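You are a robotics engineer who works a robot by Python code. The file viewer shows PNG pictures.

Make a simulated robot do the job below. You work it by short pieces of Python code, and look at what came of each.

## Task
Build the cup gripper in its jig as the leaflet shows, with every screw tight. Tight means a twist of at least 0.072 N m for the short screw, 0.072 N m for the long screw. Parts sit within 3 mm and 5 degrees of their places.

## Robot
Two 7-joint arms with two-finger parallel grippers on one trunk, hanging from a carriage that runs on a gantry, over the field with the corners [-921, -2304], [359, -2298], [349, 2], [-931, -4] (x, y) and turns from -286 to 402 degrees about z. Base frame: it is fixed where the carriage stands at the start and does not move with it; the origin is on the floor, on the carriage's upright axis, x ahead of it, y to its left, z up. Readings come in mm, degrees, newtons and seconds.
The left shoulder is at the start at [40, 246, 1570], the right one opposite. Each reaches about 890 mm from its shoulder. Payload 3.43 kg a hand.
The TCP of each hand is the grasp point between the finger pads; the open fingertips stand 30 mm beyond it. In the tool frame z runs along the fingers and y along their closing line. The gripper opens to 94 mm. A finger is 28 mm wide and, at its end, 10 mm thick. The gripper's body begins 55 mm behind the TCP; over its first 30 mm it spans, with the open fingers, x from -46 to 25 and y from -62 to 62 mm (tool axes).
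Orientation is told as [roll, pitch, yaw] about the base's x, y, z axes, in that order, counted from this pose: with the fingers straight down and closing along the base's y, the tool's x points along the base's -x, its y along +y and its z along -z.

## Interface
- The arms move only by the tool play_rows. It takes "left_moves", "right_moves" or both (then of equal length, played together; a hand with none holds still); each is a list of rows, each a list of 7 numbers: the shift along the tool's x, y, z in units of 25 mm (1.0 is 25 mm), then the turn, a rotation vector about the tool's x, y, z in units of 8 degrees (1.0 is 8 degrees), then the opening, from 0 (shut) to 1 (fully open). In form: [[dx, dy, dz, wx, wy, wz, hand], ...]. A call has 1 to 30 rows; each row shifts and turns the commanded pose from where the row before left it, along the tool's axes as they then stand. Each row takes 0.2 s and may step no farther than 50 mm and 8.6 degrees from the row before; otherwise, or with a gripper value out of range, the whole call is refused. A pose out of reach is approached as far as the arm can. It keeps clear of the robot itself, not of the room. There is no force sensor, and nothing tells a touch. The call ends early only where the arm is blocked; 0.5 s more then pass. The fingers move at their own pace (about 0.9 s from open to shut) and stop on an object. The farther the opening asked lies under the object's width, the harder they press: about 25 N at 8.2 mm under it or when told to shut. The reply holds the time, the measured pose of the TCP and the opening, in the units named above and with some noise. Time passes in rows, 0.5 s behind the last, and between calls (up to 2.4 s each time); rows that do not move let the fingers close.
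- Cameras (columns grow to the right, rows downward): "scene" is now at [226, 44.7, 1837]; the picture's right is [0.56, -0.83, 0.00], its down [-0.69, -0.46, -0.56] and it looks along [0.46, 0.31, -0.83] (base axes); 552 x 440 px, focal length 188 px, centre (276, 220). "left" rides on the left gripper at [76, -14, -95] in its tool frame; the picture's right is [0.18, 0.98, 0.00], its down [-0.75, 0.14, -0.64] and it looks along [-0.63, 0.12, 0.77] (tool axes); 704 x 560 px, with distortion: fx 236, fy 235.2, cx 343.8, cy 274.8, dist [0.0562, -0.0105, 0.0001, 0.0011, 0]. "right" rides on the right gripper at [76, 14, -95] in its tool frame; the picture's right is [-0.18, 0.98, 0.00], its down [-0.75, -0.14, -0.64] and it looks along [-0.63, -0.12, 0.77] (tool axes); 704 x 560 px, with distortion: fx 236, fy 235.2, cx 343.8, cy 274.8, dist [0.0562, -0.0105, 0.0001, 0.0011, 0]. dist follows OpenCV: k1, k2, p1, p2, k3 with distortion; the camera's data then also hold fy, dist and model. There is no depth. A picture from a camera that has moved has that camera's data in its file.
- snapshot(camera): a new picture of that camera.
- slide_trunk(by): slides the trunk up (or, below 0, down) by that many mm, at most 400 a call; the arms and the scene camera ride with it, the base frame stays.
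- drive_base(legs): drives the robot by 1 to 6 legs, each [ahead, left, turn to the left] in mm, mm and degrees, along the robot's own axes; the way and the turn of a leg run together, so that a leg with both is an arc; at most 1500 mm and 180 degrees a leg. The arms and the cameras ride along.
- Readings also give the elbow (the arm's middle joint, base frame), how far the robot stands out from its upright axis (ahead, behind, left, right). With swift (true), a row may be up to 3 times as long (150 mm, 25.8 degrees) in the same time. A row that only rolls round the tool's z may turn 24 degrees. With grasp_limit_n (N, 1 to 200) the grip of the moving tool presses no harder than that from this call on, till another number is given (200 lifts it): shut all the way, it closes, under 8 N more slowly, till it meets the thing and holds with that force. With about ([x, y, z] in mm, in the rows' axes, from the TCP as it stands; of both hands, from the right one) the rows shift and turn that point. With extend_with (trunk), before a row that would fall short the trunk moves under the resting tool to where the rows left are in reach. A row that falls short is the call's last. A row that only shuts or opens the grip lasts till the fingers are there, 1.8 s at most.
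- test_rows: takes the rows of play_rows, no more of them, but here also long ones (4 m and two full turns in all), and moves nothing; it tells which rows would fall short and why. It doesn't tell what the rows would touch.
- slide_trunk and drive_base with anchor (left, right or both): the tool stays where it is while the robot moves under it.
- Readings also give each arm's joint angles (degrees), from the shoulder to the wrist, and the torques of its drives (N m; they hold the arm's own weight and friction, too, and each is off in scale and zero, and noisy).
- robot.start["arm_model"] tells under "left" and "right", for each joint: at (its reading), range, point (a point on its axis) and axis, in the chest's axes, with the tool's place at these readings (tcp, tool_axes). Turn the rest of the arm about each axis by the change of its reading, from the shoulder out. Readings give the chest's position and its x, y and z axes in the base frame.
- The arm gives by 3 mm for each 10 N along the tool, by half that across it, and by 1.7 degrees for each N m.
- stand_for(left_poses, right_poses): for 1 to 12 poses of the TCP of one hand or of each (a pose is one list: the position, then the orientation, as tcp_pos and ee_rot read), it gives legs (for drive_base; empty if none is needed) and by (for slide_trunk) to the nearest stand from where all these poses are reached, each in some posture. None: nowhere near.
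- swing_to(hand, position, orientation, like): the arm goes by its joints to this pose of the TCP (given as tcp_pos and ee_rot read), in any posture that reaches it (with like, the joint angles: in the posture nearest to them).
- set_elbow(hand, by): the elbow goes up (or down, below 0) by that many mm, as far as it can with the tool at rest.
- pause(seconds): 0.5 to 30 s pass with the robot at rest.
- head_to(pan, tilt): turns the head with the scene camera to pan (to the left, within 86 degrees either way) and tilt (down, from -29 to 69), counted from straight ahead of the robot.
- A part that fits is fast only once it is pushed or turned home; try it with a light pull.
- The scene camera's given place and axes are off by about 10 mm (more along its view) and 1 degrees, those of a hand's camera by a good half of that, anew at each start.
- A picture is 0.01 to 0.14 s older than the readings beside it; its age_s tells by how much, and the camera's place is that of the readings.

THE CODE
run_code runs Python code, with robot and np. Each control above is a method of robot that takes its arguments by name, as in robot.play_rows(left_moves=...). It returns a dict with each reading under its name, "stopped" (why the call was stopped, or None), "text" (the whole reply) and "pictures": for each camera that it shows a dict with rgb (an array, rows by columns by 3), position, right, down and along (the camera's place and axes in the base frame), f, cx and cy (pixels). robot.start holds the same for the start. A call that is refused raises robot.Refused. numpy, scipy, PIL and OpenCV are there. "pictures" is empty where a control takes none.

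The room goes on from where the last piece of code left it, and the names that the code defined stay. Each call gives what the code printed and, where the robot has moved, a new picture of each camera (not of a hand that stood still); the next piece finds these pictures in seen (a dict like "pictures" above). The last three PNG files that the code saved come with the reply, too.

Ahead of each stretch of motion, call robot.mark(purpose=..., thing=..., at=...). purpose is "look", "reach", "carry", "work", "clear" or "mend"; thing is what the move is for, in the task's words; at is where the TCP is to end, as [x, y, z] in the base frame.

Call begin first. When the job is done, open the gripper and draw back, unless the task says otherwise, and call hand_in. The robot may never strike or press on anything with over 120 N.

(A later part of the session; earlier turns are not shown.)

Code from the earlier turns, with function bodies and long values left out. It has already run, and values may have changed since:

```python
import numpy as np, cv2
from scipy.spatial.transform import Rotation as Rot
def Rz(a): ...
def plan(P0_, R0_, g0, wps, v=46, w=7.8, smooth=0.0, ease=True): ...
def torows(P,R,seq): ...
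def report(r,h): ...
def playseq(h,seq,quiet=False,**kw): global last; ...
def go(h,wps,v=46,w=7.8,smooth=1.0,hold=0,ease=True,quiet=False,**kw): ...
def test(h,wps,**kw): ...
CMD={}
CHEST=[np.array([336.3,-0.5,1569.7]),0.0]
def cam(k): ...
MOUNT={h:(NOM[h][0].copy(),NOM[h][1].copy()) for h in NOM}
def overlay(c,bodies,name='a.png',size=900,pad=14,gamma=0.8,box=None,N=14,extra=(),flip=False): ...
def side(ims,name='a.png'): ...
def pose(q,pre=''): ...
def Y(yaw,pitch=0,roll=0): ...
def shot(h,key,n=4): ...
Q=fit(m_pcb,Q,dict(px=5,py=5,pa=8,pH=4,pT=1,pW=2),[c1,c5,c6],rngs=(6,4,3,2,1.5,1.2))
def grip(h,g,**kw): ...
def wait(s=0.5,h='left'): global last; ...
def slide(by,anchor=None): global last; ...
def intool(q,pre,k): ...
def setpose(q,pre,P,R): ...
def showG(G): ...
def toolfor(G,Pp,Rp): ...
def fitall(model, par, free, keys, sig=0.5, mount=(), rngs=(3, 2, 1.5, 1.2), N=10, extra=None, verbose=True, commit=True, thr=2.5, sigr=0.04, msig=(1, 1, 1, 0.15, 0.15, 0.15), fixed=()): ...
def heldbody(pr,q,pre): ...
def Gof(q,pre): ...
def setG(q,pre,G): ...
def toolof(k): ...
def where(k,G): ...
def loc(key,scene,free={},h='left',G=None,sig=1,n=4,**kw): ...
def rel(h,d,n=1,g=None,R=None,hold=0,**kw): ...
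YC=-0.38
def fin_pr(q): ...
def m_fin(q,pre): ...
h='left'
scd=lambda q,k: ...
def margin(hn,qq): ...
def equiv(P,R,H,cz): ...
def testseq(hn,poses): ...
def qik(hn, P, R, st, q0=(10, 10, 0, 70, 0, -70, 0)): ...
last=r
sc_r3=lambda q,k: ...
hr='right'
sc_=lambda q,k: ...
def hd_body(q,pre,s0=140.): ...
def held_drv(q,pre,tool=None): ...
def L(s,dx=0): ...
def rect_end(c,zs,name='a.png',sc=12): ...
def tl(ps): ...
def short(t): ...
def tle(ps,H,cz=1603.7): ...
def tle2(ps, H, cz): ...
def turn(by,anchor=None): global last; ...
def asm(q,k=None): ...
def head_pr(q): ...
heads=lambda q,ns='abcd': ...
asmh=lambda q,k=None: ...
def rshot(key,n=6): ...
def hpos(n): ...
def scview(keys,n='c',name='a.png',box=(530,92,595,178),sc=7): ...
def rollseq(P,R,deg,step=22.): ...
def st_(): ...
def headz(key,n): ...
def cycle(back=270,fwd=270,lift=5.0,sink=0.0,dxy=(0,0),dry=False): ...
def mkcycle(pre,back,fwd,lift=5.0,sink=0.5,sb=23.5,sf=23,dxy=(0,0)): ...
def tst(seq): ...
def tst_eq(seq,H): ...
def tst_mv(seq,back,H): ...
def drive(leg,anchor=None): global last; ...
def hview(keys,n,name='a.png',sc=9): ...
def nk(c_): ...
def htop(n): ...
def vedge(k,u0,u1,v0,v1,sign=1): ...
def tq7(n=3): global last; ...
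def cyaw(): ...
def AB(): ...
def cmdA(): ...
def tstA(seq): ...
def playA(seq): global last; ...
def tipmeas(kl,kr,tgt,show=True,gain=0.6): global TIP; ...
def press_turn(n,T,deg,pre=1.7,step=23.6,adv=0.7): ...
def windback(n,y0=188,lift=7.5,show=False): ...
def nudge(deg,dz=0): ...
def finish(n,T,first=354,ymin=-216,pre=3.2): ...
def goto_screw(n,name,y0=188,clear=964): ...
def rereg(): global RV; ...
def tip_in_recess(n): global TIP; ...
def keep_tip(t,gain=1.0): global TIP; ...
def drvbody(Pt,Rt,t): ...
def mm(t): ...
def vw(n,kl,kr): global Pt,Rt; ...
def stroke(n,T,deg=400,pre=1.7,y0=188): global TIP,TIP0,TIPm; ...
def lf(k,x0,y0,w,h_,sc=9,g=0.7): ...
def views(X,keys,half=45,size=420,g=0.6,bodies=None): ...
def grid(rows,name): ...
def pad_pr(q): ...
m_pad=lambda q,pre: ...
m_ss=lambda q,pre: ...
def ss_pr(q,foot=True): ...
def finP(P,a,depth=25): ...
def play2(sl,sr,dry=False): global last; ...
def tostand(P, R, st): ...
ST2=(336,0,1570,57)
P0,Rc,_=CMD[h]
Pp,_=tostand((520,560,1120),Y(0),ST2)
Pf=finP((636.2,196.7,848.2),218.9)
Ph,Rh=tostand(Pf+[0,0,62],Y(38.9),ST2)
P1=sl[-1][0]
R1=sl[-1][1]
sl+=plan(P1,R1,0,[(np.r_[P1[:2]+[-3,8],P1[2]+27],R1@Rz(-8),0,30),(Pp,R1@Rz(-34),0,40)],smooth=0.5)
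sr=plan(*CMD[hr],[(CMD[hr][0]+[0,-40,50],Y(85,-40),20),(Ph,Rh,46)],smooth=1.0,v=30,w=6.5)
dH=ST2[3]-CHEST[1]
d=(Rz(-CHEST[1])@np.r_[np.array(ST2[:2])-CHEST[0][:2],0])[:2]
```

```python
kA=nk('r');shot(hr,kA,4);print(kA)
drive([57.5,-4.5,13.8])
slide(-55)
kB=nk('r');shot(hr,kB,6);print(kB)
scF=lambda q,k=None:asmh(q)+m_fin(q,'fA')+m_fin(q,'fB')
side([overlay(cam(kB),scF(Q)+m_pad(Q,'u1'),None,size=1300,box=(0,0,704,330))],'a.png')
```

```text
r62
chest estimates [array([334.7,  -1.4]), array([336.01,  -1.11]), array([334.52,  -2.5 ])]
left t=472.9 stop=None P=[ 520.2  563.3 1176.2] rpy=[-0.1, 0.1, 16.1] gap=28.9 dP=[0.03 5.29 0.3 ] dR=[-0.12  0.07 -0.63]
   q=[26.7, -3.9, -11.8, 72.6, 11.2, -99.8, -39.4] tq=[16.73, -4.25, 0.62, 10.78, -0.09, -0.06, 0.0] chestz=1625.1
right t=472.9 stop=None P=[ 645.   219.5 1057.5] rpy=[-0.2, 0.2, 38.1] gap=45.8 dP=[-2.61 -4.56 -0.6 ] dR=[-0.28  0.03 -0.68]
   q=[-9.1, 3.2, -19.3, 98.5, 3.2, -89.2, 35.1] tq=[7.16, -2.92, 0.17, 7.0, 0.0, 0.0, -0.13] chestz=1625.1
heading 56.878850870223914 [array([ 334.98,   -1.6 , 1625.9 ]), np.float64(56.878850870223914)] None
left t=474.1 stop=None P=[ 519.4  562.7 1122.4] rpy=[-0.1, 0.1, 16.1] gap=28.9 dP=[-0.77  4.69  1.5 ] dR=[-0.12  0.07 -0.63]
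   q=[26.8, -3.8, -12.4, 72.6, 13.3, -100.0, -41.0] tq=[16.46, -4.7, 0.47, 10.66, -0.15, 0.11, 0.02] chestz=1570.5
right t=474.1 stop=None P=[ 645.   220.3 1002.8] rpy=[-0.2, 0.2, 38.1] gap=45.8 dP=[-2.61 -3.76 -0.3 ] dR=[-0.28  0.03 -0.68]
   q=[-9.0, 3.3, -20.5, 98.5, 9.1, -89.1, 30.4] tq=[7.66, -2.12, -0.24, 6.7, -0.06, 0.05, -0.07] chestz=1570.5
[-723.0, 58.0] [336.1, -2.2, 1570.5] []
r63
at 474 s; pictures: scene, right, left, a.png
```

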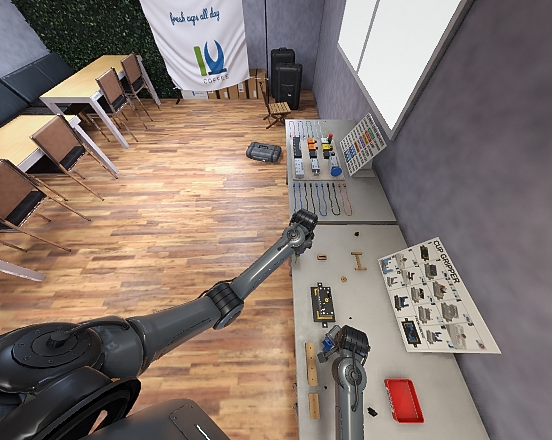

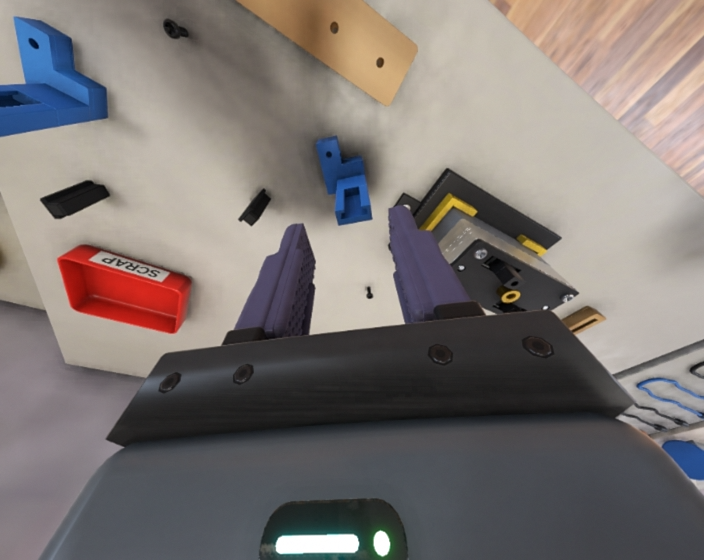

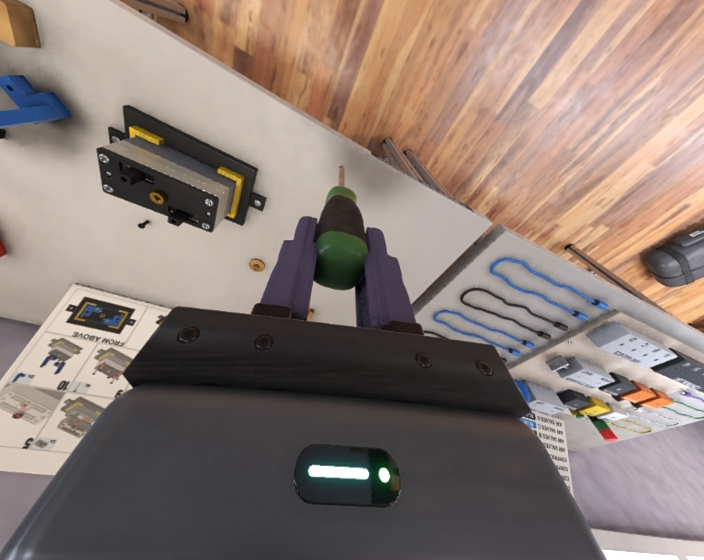

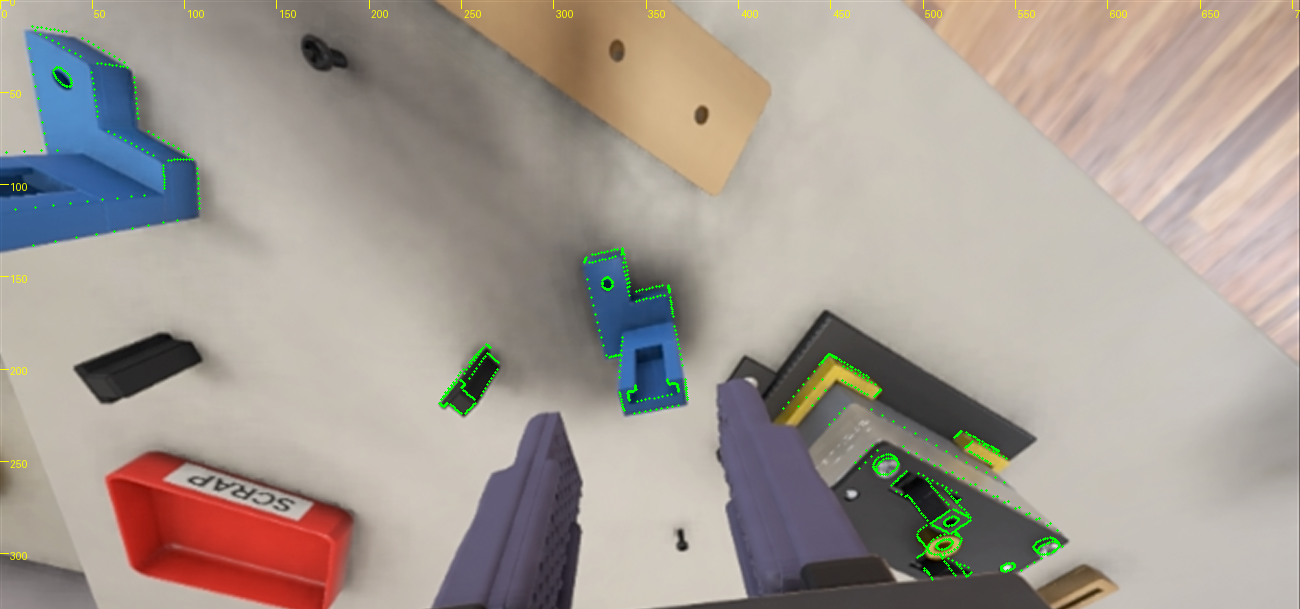

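```python
M0=(MOUNT['right'][0].copy(),MOUNT['right'][1].copy())
def scR(q,k=None):
    if k in('r62','r63'): return asmh(q)+m_fin(q,'fA')+m_fin(q,'fB')
    return asmh(q)
grid([[overlay(cam(k),scR(Q,k),None,size=700,box=(0,0,704,400)) for k in ['r62','r3']],[overlay(cam(k),scR(Q,k),None,size=700,box=(0,0,704,400)) for k in ['r4','r61']]],'a.png')
q=fitall(scR,Q,dict(fAx=.7,fAy=.7,fAa=.7,fBx=1,fBy=1,fBa=1),['r62','r63','r61'],sig=1.0,mount=('right',),commit=False,msig=(3,3,3,.4,.4,.4),sigr=0.08,rngs=(4,3,2,1.5,1.2))
```

```text
fAx=636.16(0.11) fAy=196.56(0.10) fAa=219.03(0.15) fBx=669.94(0.20) fBy=-4.04(0.19) fBa=177.58(0.16)
   r62 [ 1.09  0.04 -0.87 -0.05  0.05 -0.08] n 961 med 0.23
   r63 [ 0.46  0.1  -0.18  0.08  0.04  0.05] n 671 med 0.20
   r61 [-0.39 -1.82 -0.65  0.06 -0.06 -0.04] n 650 med 0.33
  mount right [ 0.79  0.61  0.04  0.03  0.05 -0.02] +- [0.59 0.59 0.58 0.05 0.05 0.05]
at 474 s; pictures: a.png
```

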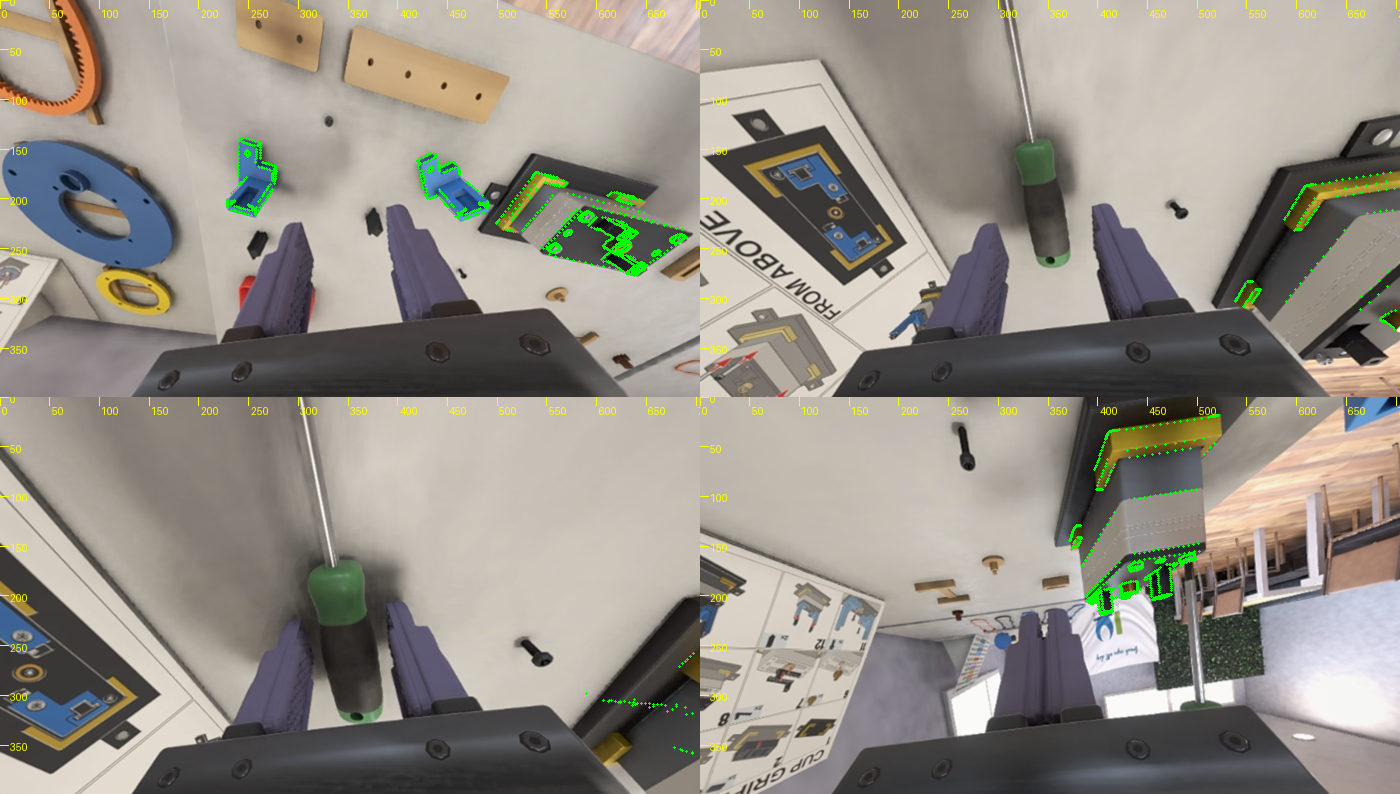

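```python
Q.update({k:q[k] for k in ['fAx','fAy','fAa','fBx','fBy','fBa']});Q['fAz']=Q['fBz']=848.2
q=fitall(scR,Q,{},['r63'],sig=1.5,sigr=0.08,rngs=(3,2,1.5,1.2))
Pt,Rt=toolof('r63');bias=CMD[hr][0]-Pt;dyaw=np.degrees(Rot.from_matrix(CMD[hr][1]@Rt.T).as_rotvec());print(bias,dyaw)
Rg=Y(Q['fAa']-180);Pg=finP((Q['fAx'],Q['fAy'],848.2),Q['fAa'],38)-Rg@[0,YC,0]
Rc=Rot.from_rotvec(np.radians(dyaw)*0.8).as_matrix()@Rg
print(Pg)
robot.mark(purpose='reach',thing='first blue finger',at=[float(x) for x in Pg])
go(hr,[(Pg+bias+[0,0,40],Rc,42),(Pg+bias,Rc,40,22)],hold=1)
k=nk('r');q=loc(k,lambda q,k=None:m_fin(q,'fA')+m_fin(q,'fB')+m_pad(q,'u1'),{},h=hr,sig=1.5,sigr=0.1);G=intool(Q,'fA',k);showG(G)
print('upright centre in tool',G[0]+G[1]@[-27.9,-15.55,85])
side([overlay(cam(k),m_fin(Q,'fA')+m_pad(Q,'u1'),None,size=1000,box=(170,80,500,330))],'a.png')
```

```text
r63 [-0.56  0.08 -0.27  0.02  0.07  0.07] n 672 med 0.21
[1.99 3.23 0.88] [ 0.2  -0.13  0.52]
[647.8 226.5 927.2]
right t=475.4 stop=None P=[648.3 227.1 927.3] rpy=[0.1, 0.1, 38.8] gap=40.1 dP=[-1.49 -2.64 -0.78] dR=[-0.15  0.24 -0.65]
   q=[-6.0, 1.4, -18.3, 83.0, 2.0, -76.8, 34.5] tq=[7.46, -3.47, 0.04, 6.84, -0.04, -0.01, -0.14] chestz=1570.5

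   r64 [-0.38 -0.87 -0.54  0.03  0.11 -0.25] n 243 med 0.19
tool [648.14 225.96 926.82] cmd-tool [1.66 3.78 1.26] rot [ 0.09 -0.22  0.91]
in tool [ 27.62 -15.72  78.61] [   0.13    0.04 -179.5 ]
upright centre in tool [-0.08  0.27 -6.38]
at 475 s; pictures: scene, right, a.png
```

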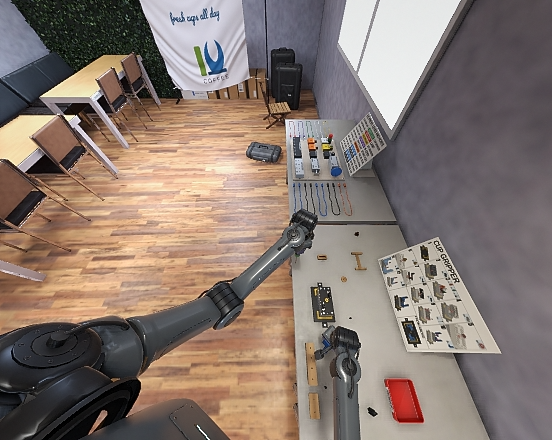

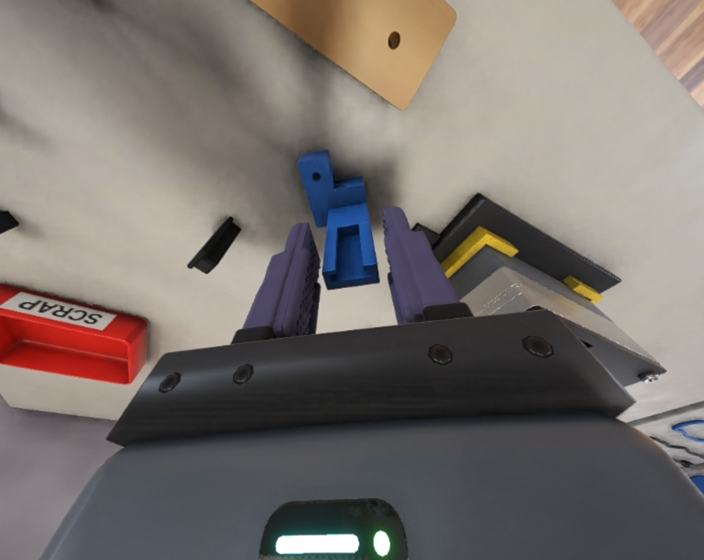

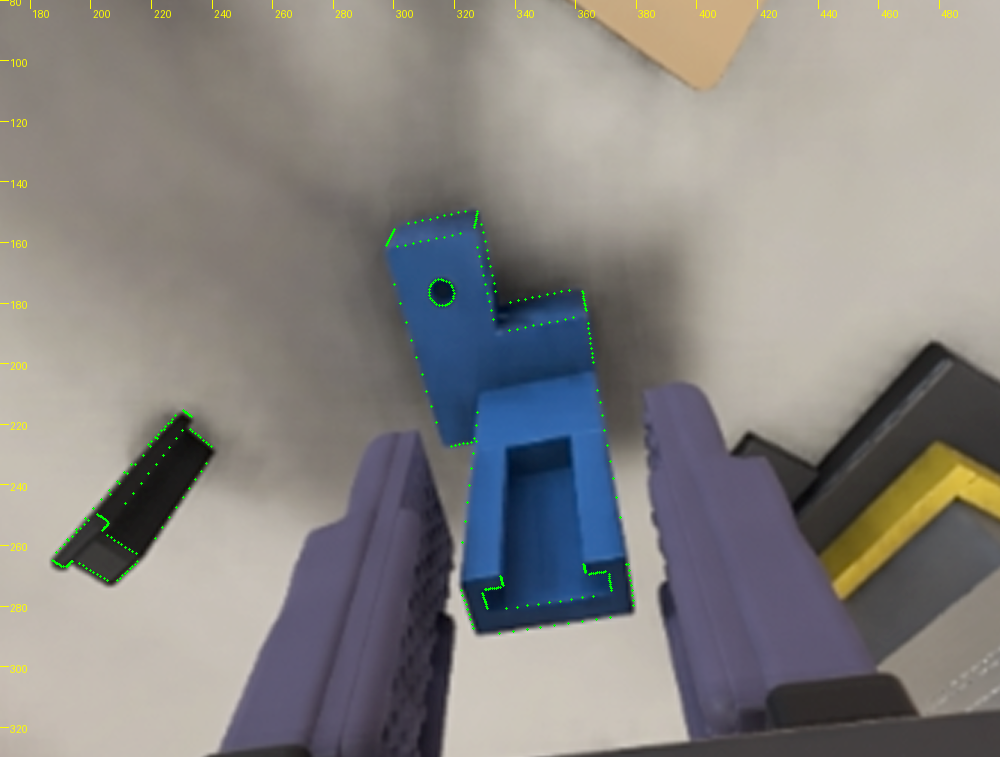

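```python
grip(hr,15);wait(0.5,hr)
setG(Q,'hf',G)
scHF=lambda q,k=None:[heldbody(fin_pr(q),q,'hf')]
k=nk('r');shot(hr,k,6)
q=fitall(scHF,Q,dict(hfx=1,hfy=1,hfz=0.4,hfa=1,hfrx=.5,hfry=.5),[k],sig=0.01,sigr=0.001,commit=False)
q['_tool']=toolof(k);G=Gof(q,'hf');showG(G);print('upright centre in tool',G[0]+G[1]@[-27.9,-15.55,85])
side([overlay(cam(k),scHF(q),None,size=1000,box=(250,120,440,310))],'a.png')
```

```text
right t=476.4 stop=None P=[647.4 227.3 927.2] rpy=[0.1, 0.1, 38.8] gap=25.5 dP=[-2.39 -2.44 -0.88] dR=[-0.15  0.24 -0.65]
   q=[-6.1, 1.5, -18.3, 83.1, 2.0, -76.8, 34.5] tq=[8.08, -2.92, -0.02, 6.48, 0.01, -0.02, -0.11] chestz=1570.5
right t=476.9 stop=None P=[647.4 227.4 927.2] rpy=[0.1, 0.1, 38.8] gap=25.5 dP=[-2.39 -2.34 -0.88] dR=[-0.15  0.24 -0.65]
   q=[-6.1, 1.5, -18.4, 83.1, 2.1, -76.8, 34.5] tq=[8.16, -2.53, -0.24, 6.58, 0.04, -0.01, -0.11] chestz=1570.5
hfx=-27.04(0.08) hfy=-16.19(0.07) hfz=-78.59(0.24) hfa=-179.95(0.25) hfrx=-0.66(0.11) hfry=-0.12(0.18)
   r65 [ 0.  0.  0. -0.  0.  0.] n 127 med 0.21
in tool [ 27.04 -16.19  78.59] [   0.66    0.12 -179.95]
upright centre in tool [-0.67  0.36 -6.28]
at 477 s; pictures: scene, right, a.png
```

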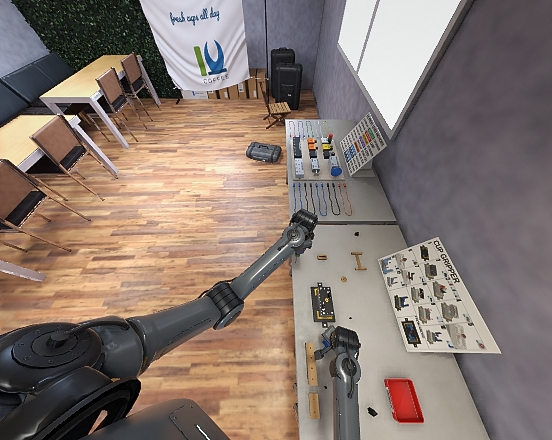

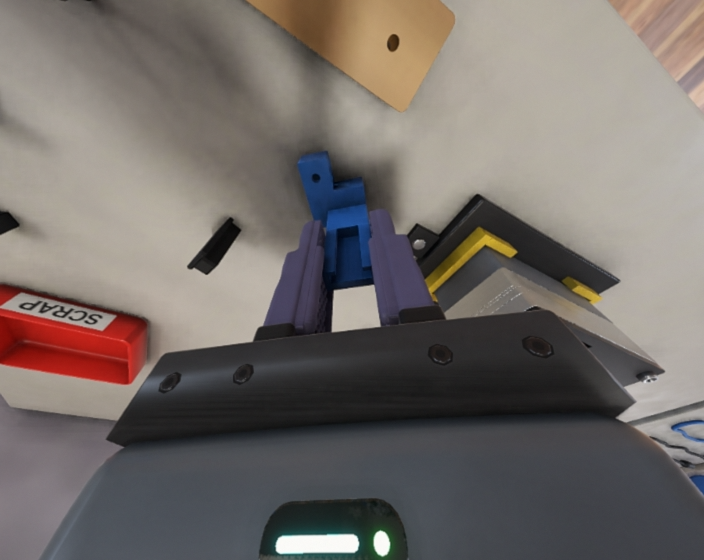

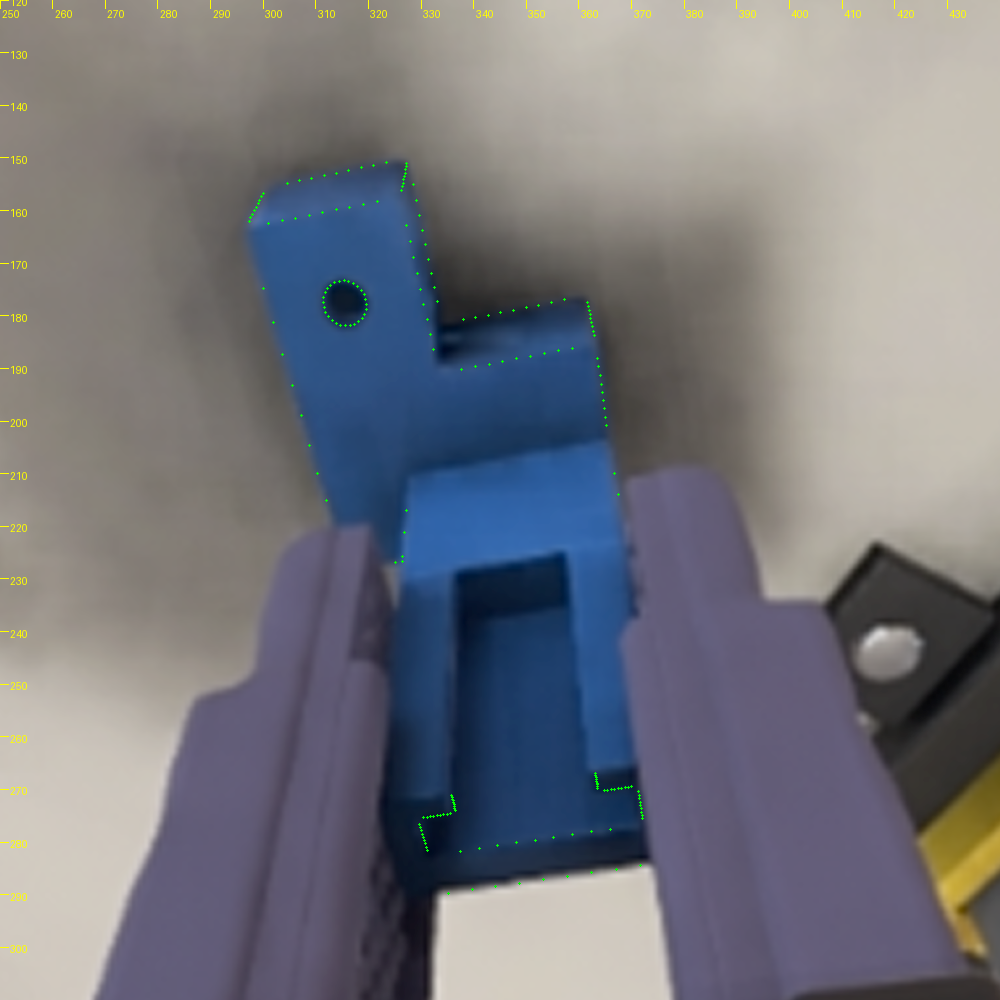

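```python
Q.update({k:q[k] for k in q if k.startswith('hf')})
kl=nk('l');shot(h,kl,4)
ks=['l160','l162','l164','l166','r61','r62','r63',kl]
q=fitall(asmh,Q,dict(Kx=1,Ky=1,K2x=1,K2y=1,Kz=.5,K2z=.5,Ka=.5,K2a=.5),ks,sig=1.5,sigr=0.08,commit=True,rngs=(2,1.5,1.2))
print({k:round(Q[k],2) for k in ['Kx','Ky','Kz','Ka','K2x','K2y','K2z','K2a']})
grid([views((632.4,358.2,948),['l166','r61','r62','r63'],half=22,size=400,bodies=lambda k:asmh(q)),views((663,405.5,948),['l166','r61','r62',kl],half=22,size=400,bodies=lambda k:asmh(q))],'a.png')
```

```text
Kx=632.42(0.04) Ky=357.42(0.05) K2x=662.96(0.04) K2y=405.16(0.05) Kz=919.17(0.06) K2z=918.89(0.07) Ka=90.14(0.34) K2a=-89.67(0.33)
   l160 [ 0.02 -0.26  0.31  0.09 -0.08 -0.08] n 619 med 0.34
   l162 [-0.11 -0.21  0.21  0.06 -0.23 -0.12] n 648 med 0.33
   l164 [-1.   -0.2   0.51  0.04 -0.25 -0.1 ] n 624 med 0.35
   l166 [-0.52 -0.65 -0.54  0.06 -0.21 -0.17] n 630 med 0.32
   r61 [-0.98 -2.39 -1.49  0.05 -0.11 -0.06] n 653 med 0.32
   r62 [ 0.02 -0.19 -1.91  0.09  0.04 -0.05] n 630 med 0.23
   r63 [-0.33  0.12 -0.78  0.1   0.05  0.14] n 414 med 0.23
   l167 [-1.02 -0.76  0.65 -0.03 -0.08  0.12] n 660 med 0.18
{'Kx': np.float64(632.45), 'Ky': np.float64(358.22), 'Kz': np.float64(918.95), 'Ka': 90.3, 'K2x': np.float64(662.9), 'K2y': np.float64(405.53), 'K2z': np.float64(918.56), 'K2a': -89.7}
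at 477 s; pictures: a.png
```

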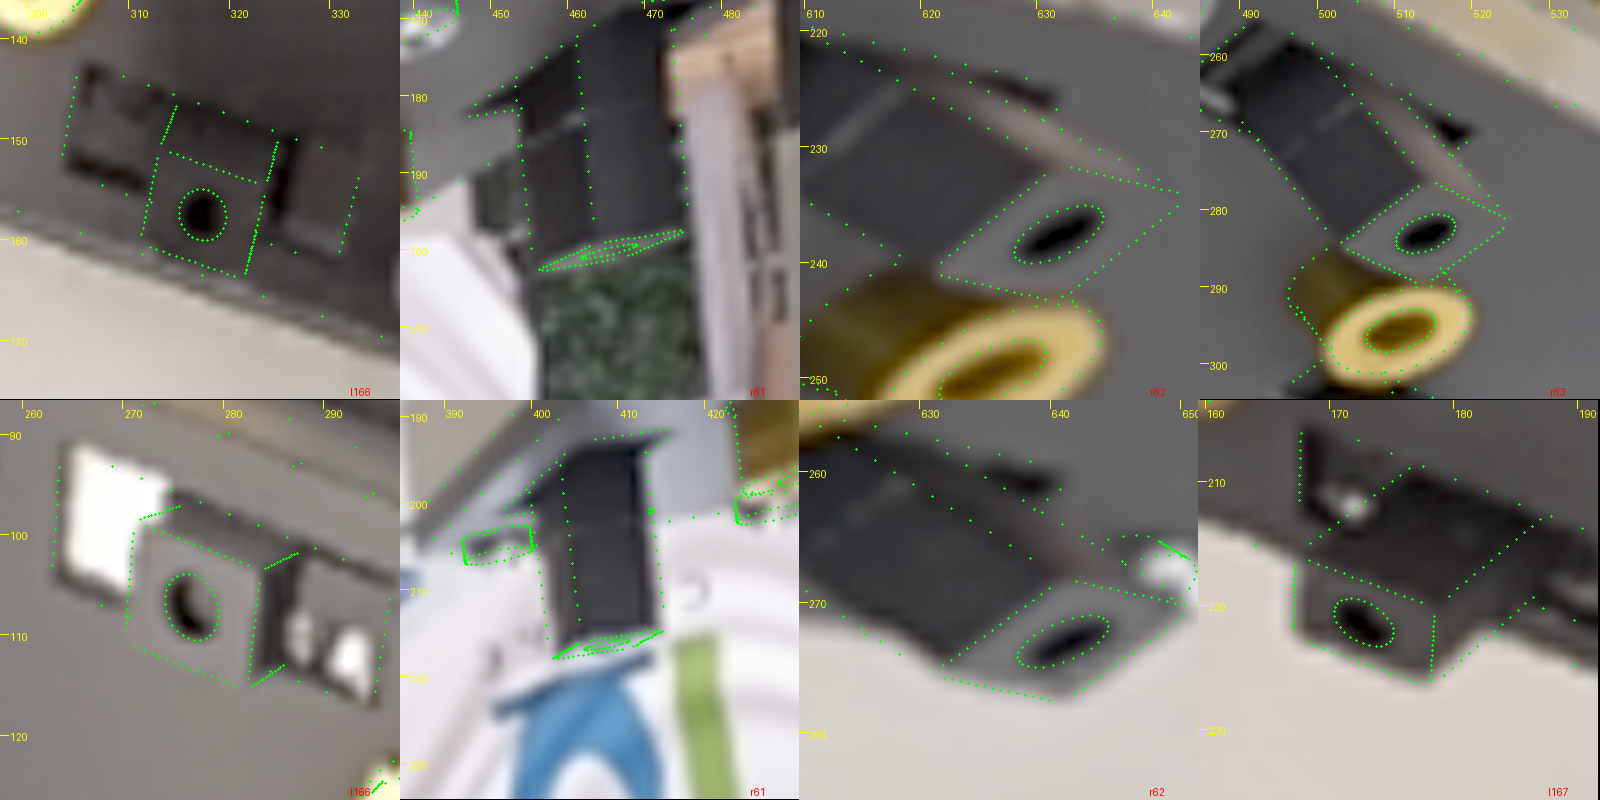

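```python
Q.update({k:q[k] for k in ['Kx','Ky','Kz','Ka','K2x','K2y','K2z','K2a']})
PB=np.array([Q['K2x'],Q['K2y'],953.4]);RB=Rz(-89.75)
Pt1,Rt1=toolfor(G,PB+[0,7,27],RB);Pend,_=toolfor(G,PB-[0,0,12],RB)
Rc1=Rot.from_rotvec(np.radians([0.15,-0.15,0.7])).as_matrix()@Rt1
P0,Rc0,g0=CMD[hr]
robot.mark(purpose='carry',thing='first blue finger',at=[float(x) for x in Pend])
wps=[(P0+[0,0,25],Rc0,g0,20),(P0+[0,12,112],Y(50),g0),(np.r_[Pt1[:2]+bias[:2]+[0,-60],Pt1[2]+8],Y(82),g0),(Pt1+bias,Rc1,g0,30)]
print(Pt1,test(hr,wps))
```

```text
11 rows: every row is in reach
[ 647.57  439.31 1059.12] {'stopped': None, 'text': 'every row is in reach', 'every row is in reach': '', 'pictures': {}}
at 477 s; pictures: scene
```

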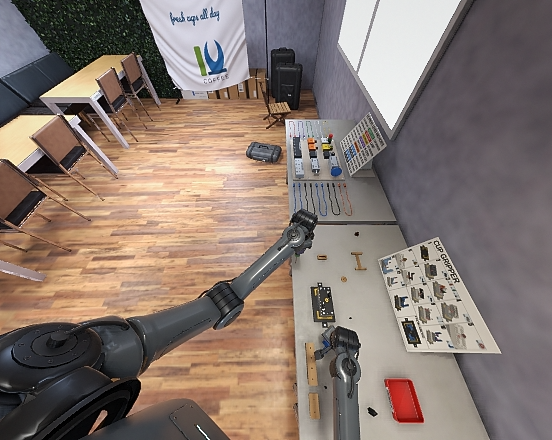

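```python
go(hr,wps,hold=1)
scA=lambda q,k=None:asmh(q)+[heldbody(fin_pr(q),q,'hf')]
k=nk('r');q=loc(k,scA,dict(hfx=.5,hfy=.5,hfz=.3,hfa=.5,hfrx=.3,hfry=.5,K2x=.3,K2y=.5),h=hr,sig=1.5,sigr=0.1,n=6,G='hf')
side([overlay(cam(k),scA(q),None,size=1100,box=(260,60,430,250))],'a.png')
```

```text
right t=479.7 stop=None P=[ 648.6  438.9 1056.4] rpy=[0.4, 0.1, 90.4] gap=25.5 dP=[-0.96 -3.65 -3.6 ] dR=[-0.13 -0.11 -0.5 ]
   q=[27.2, -10.3, -19.3, 59.3, -15.8, -88.3, 4.1] tq=[18.28, -7.44, 0.47, 7.09, -0.03, -0.09, -0.11] chestz=1570.5
hfx=-27.01(0.08) hfy=-16.09(0.06) hfz=-78.70(0.20) hfa=-179.90(0.20) hfrx=-0.03(0.09) hfry=-0.09(0.16) K2x=662.59(0.12) K2y=405.18(0.14)
   r66 [-0.68 -0.56 -2.21  0.01  0.01 -0.15] n 457 med 0.25
tool [ 648.28  438.77 1054.14] cmd-tool [1.28 3.77 5.86] rot [0.1  0.12 0.79]
r66 part at [663.88 411.7  975.37] a -89.79 rx 0.03 ry 0.36
at 480 s; pictures: scene, right, a.png
```

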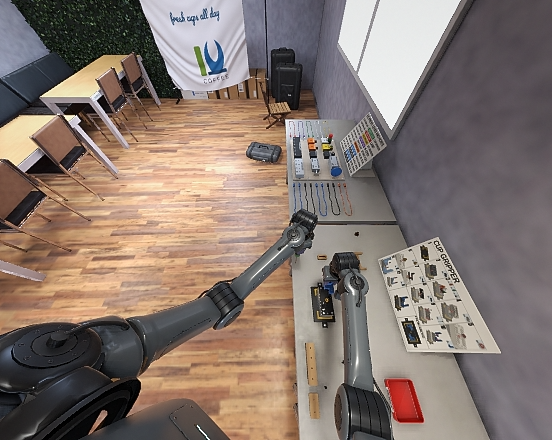

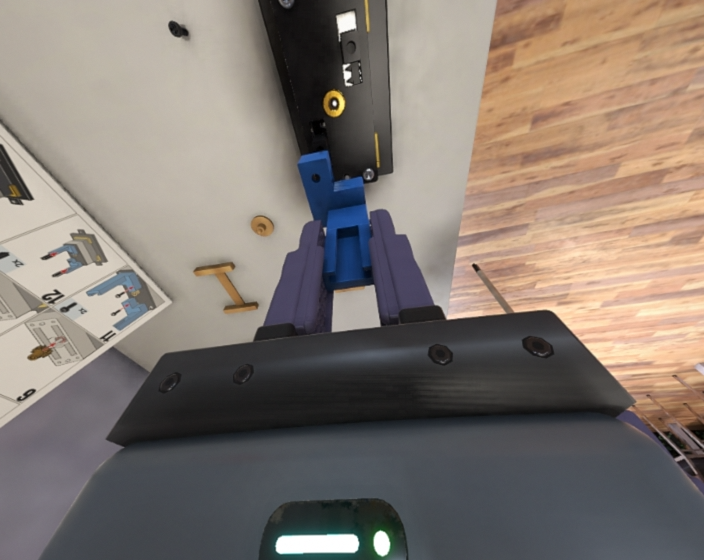

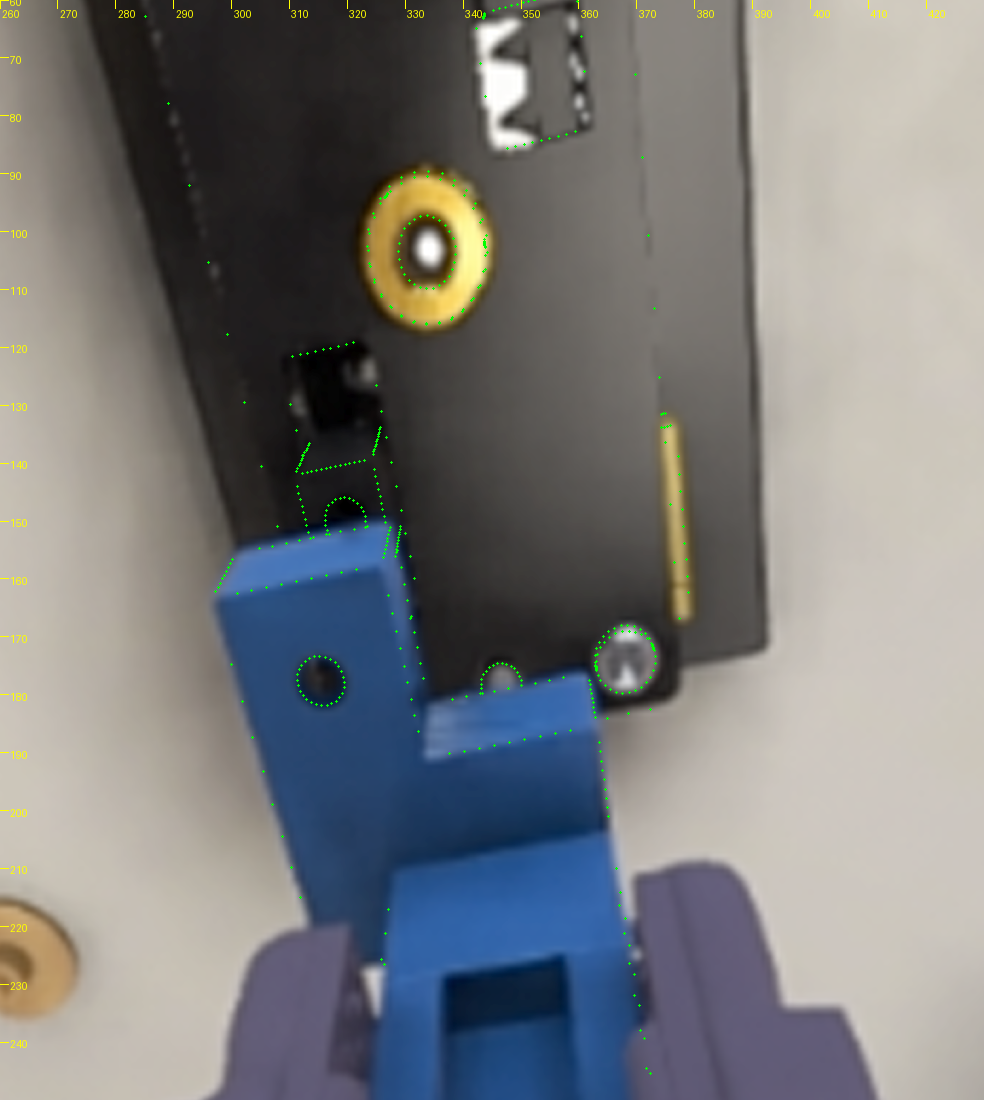

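```python
Q.update({k_:q[k_] for k_ in q if k_.startswith('hf')});G=Gof(Q,'hf')
PB=np.array([662.85,405.17,953.4])
P,R=where(k,G);e=PB+[0,0,3.0]-P
rel(hr,e,2,hold=2)
def both(tgt,pre='hf',prf=fin_pr,free=None,box=(260,60,430,250),half=55,lfree=None):
    global k,q
    sc=lambda q,k=None:asmh(q)+EXTRA(q)+[heldbody(prf(q),q,pre)]
    k=nk('r');q=loc(k,sc,free if free is not None else {pre+'x':.3,pre+'y':.2,pre+'ry':.3},h=hr,sig=1.5,sigr=0.1,n=6,verbose=0);P,R=where(k,Gof(q,pre));print('err right',P-tgt)
    kl=nk('l');shot(h,kl,6);q2=dict(q);q2.update(setpose({},'w',P,R))
    sc2=lambda q,k=None:asmh(q)+EXTRA(q)+[(prf(q),*pose(q,'w'))]
    q2=fitall(sc2,q2,lfree or dict(wx=1,wy=1,wz=1),[kl],sig=1.5,sigr=0.08,verbose=0);print('err left ',pose(q2,'w')[0]-tgt)
    side([overlay(cam(k),sc(q),None,size=800,box=box)]+views(P+[0,0,10],[kl],half=half,size=800,bodies=lambda k_:sc2(q2),g=0.7),'a.png')
    return P-tgt,pose(q2,'w')[0]-tgt
EXTRA=lambda q:[]
e1,e2=both(PB)
```

```text
r66 part at [663.88 411.7  975.37] a -89.79 rx 0.03 ry 0.36
right t=480.6 stop=None P=[ 647.3  434.2 1039.1] rpy=[0.4, 0.1, 90.2] gap=25.5 dP=[-1.23 -1.82 -1.93] dR=[-0.13 -0.11 -0.7 ]
   q=[26.6, -9.7, -20.1, 57.6, -15.4, -85.8, 4.2] tq=[17.83, -7.99, -0.02, 7.06, -0.02, -0.08, -0.09] chestz=1570.5
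tool [ 647.27  433.22 1036.57] cmd-tool [1.26 2.8  4.46] rot [0.11 0.14 0.8 ]
r67 part at [662.89 406.12 957.81] a -89.80 rx -0.01 ry 0.34
err right [0.04 0.95 4.41]
err left  [0.7  0.5  5.15]
at 481 s; pictures: scene, right, a.png
```

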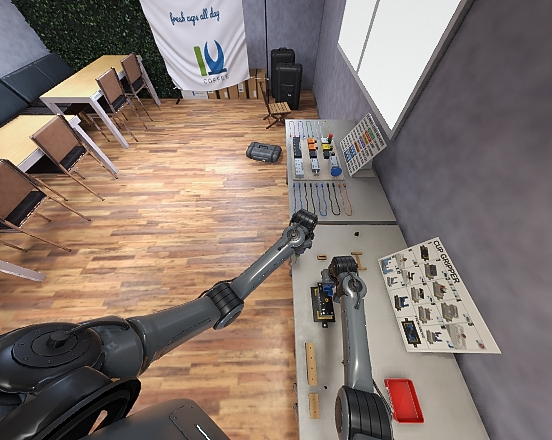

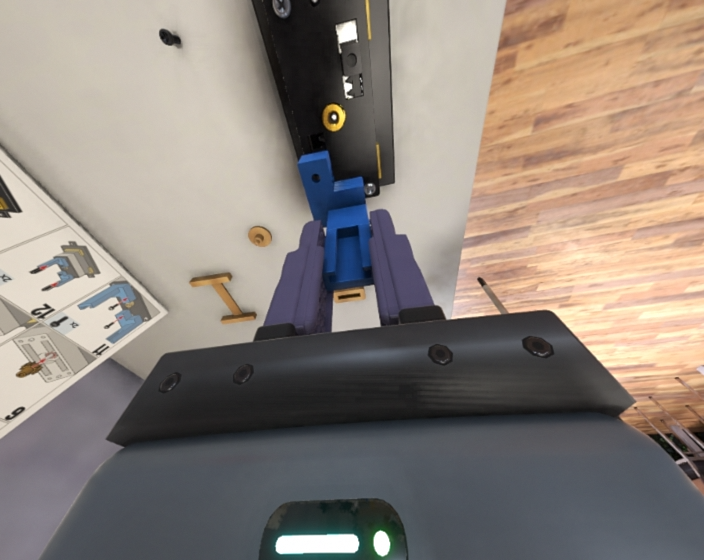

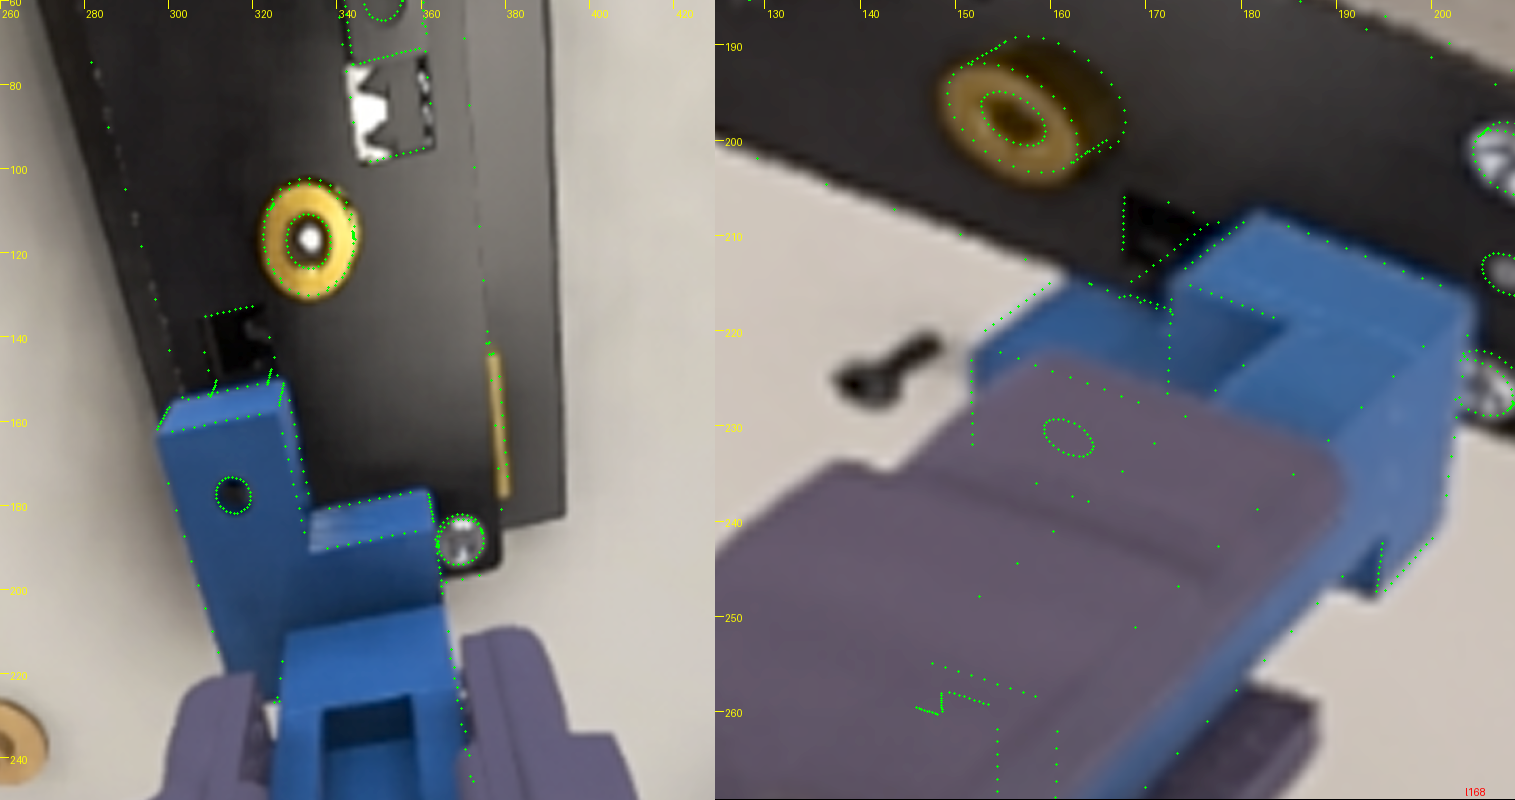

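```python
P0,Rc0,g0=CMD[hr]
seq=[(P0+[-0.2,-0.8,-2.5],Rc0,g0),(P0+[-0.2,-0.8,-4.0],Rc0,g0),(P0+[-0.2,-0.8,-5.7],Rc0,g0),(P0+[-0.2,-0.8,-7.5],Rc0,g0)]
playseq(hr,seq+[seq[-1]])
e1,e2=both(PB)
```

```text
right t=481.7 stop=None P=[ 648.1  432.  1032.5] rpy=[0.4, 0.2, 90.2] gap=25.5 dP=[-0.23 -3.22 -1.03] dR=[-0.23 -0.11 -0.7 ]
   q=[26.8, -9.6, -20.4, 56.4, -15.3, -84.7, 4.2] tq=[18.61, -8.1, 0.01, 7.03, 0.06, 0.01, -0.08] chestz=1570.5
tool [ 647.56  432.29 1030.42] cmd-tool [0.77 2.93 3.11] rot [0.07 0.1  0.79]
r68 part at [663.11 405.26 951.63] a -89.79 rx 0.07 ry 0.37
err right [ 0.26  0.09 -1.77]
err left  [ 0.43 -0.18 -0.88]
at 482 s; pictures: scene, right, a.png
```

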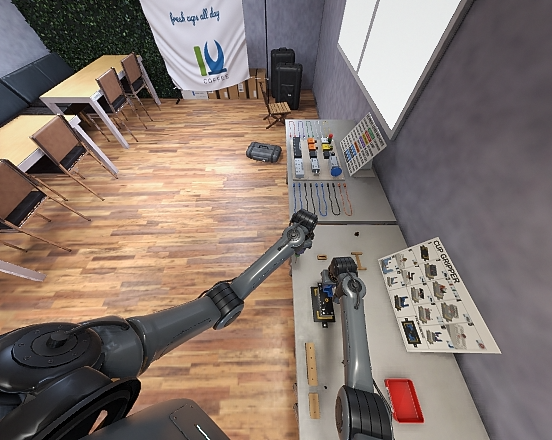

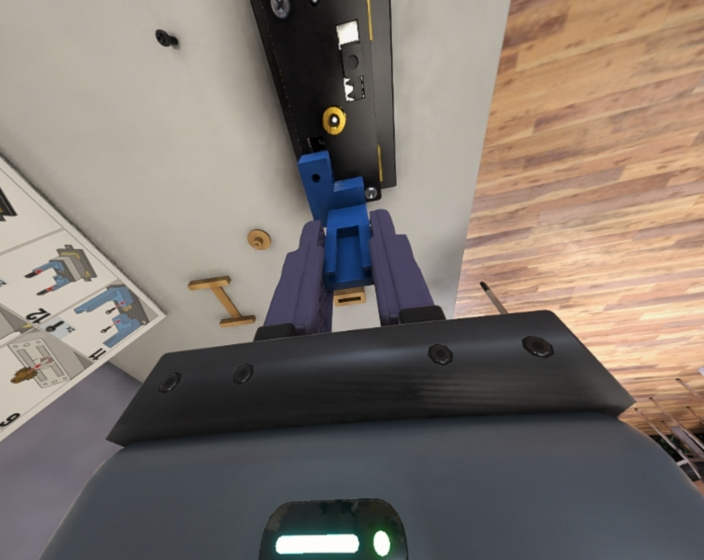

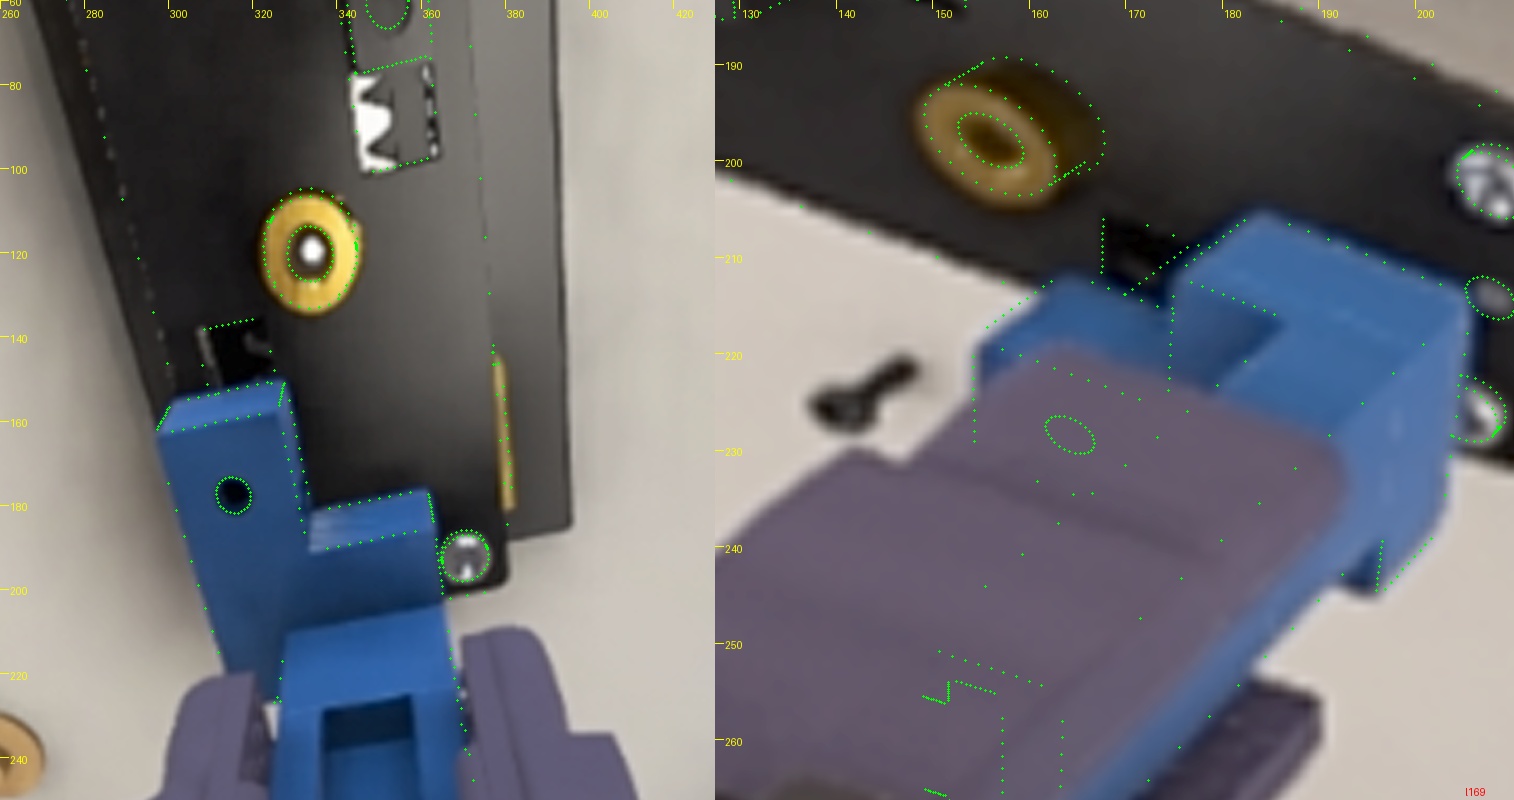

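```python
rel(hr,(-0.1,0,-11.0),4,hold=1)
e1,e2=both(PB)
```

```text
right t=483.1 stop=None P=[ 647.5  432.2 1020.7] rpy=[0.4, 0.1, 90.2] gap=25.5 dP=[-0.73 -3.02 -1.83] dR=[-0.13 -0.11 -0.7 ]
   q=[27.3, -9.5, -20.9, 53.9, -14.8, -82.5, 4.1] tq=[19.13, -8.24, 0.33, 6.66, 0.06, 0.03, -0.11] chestz=1570.5
tool [ 647.47  432.88 1017.72] cmd-tool [0.76 2.33 4.81] rot [0.12 0.09 0.86]
r69 part at [662.95 405.15 938.95] a -89.86 rx -0.55 ry 0.38
err right [  0.1   -0.02 -14.45]
err left  [  1.12  -1.32 -13.53]
at 483 s; pictures: scene, right, a.png
```

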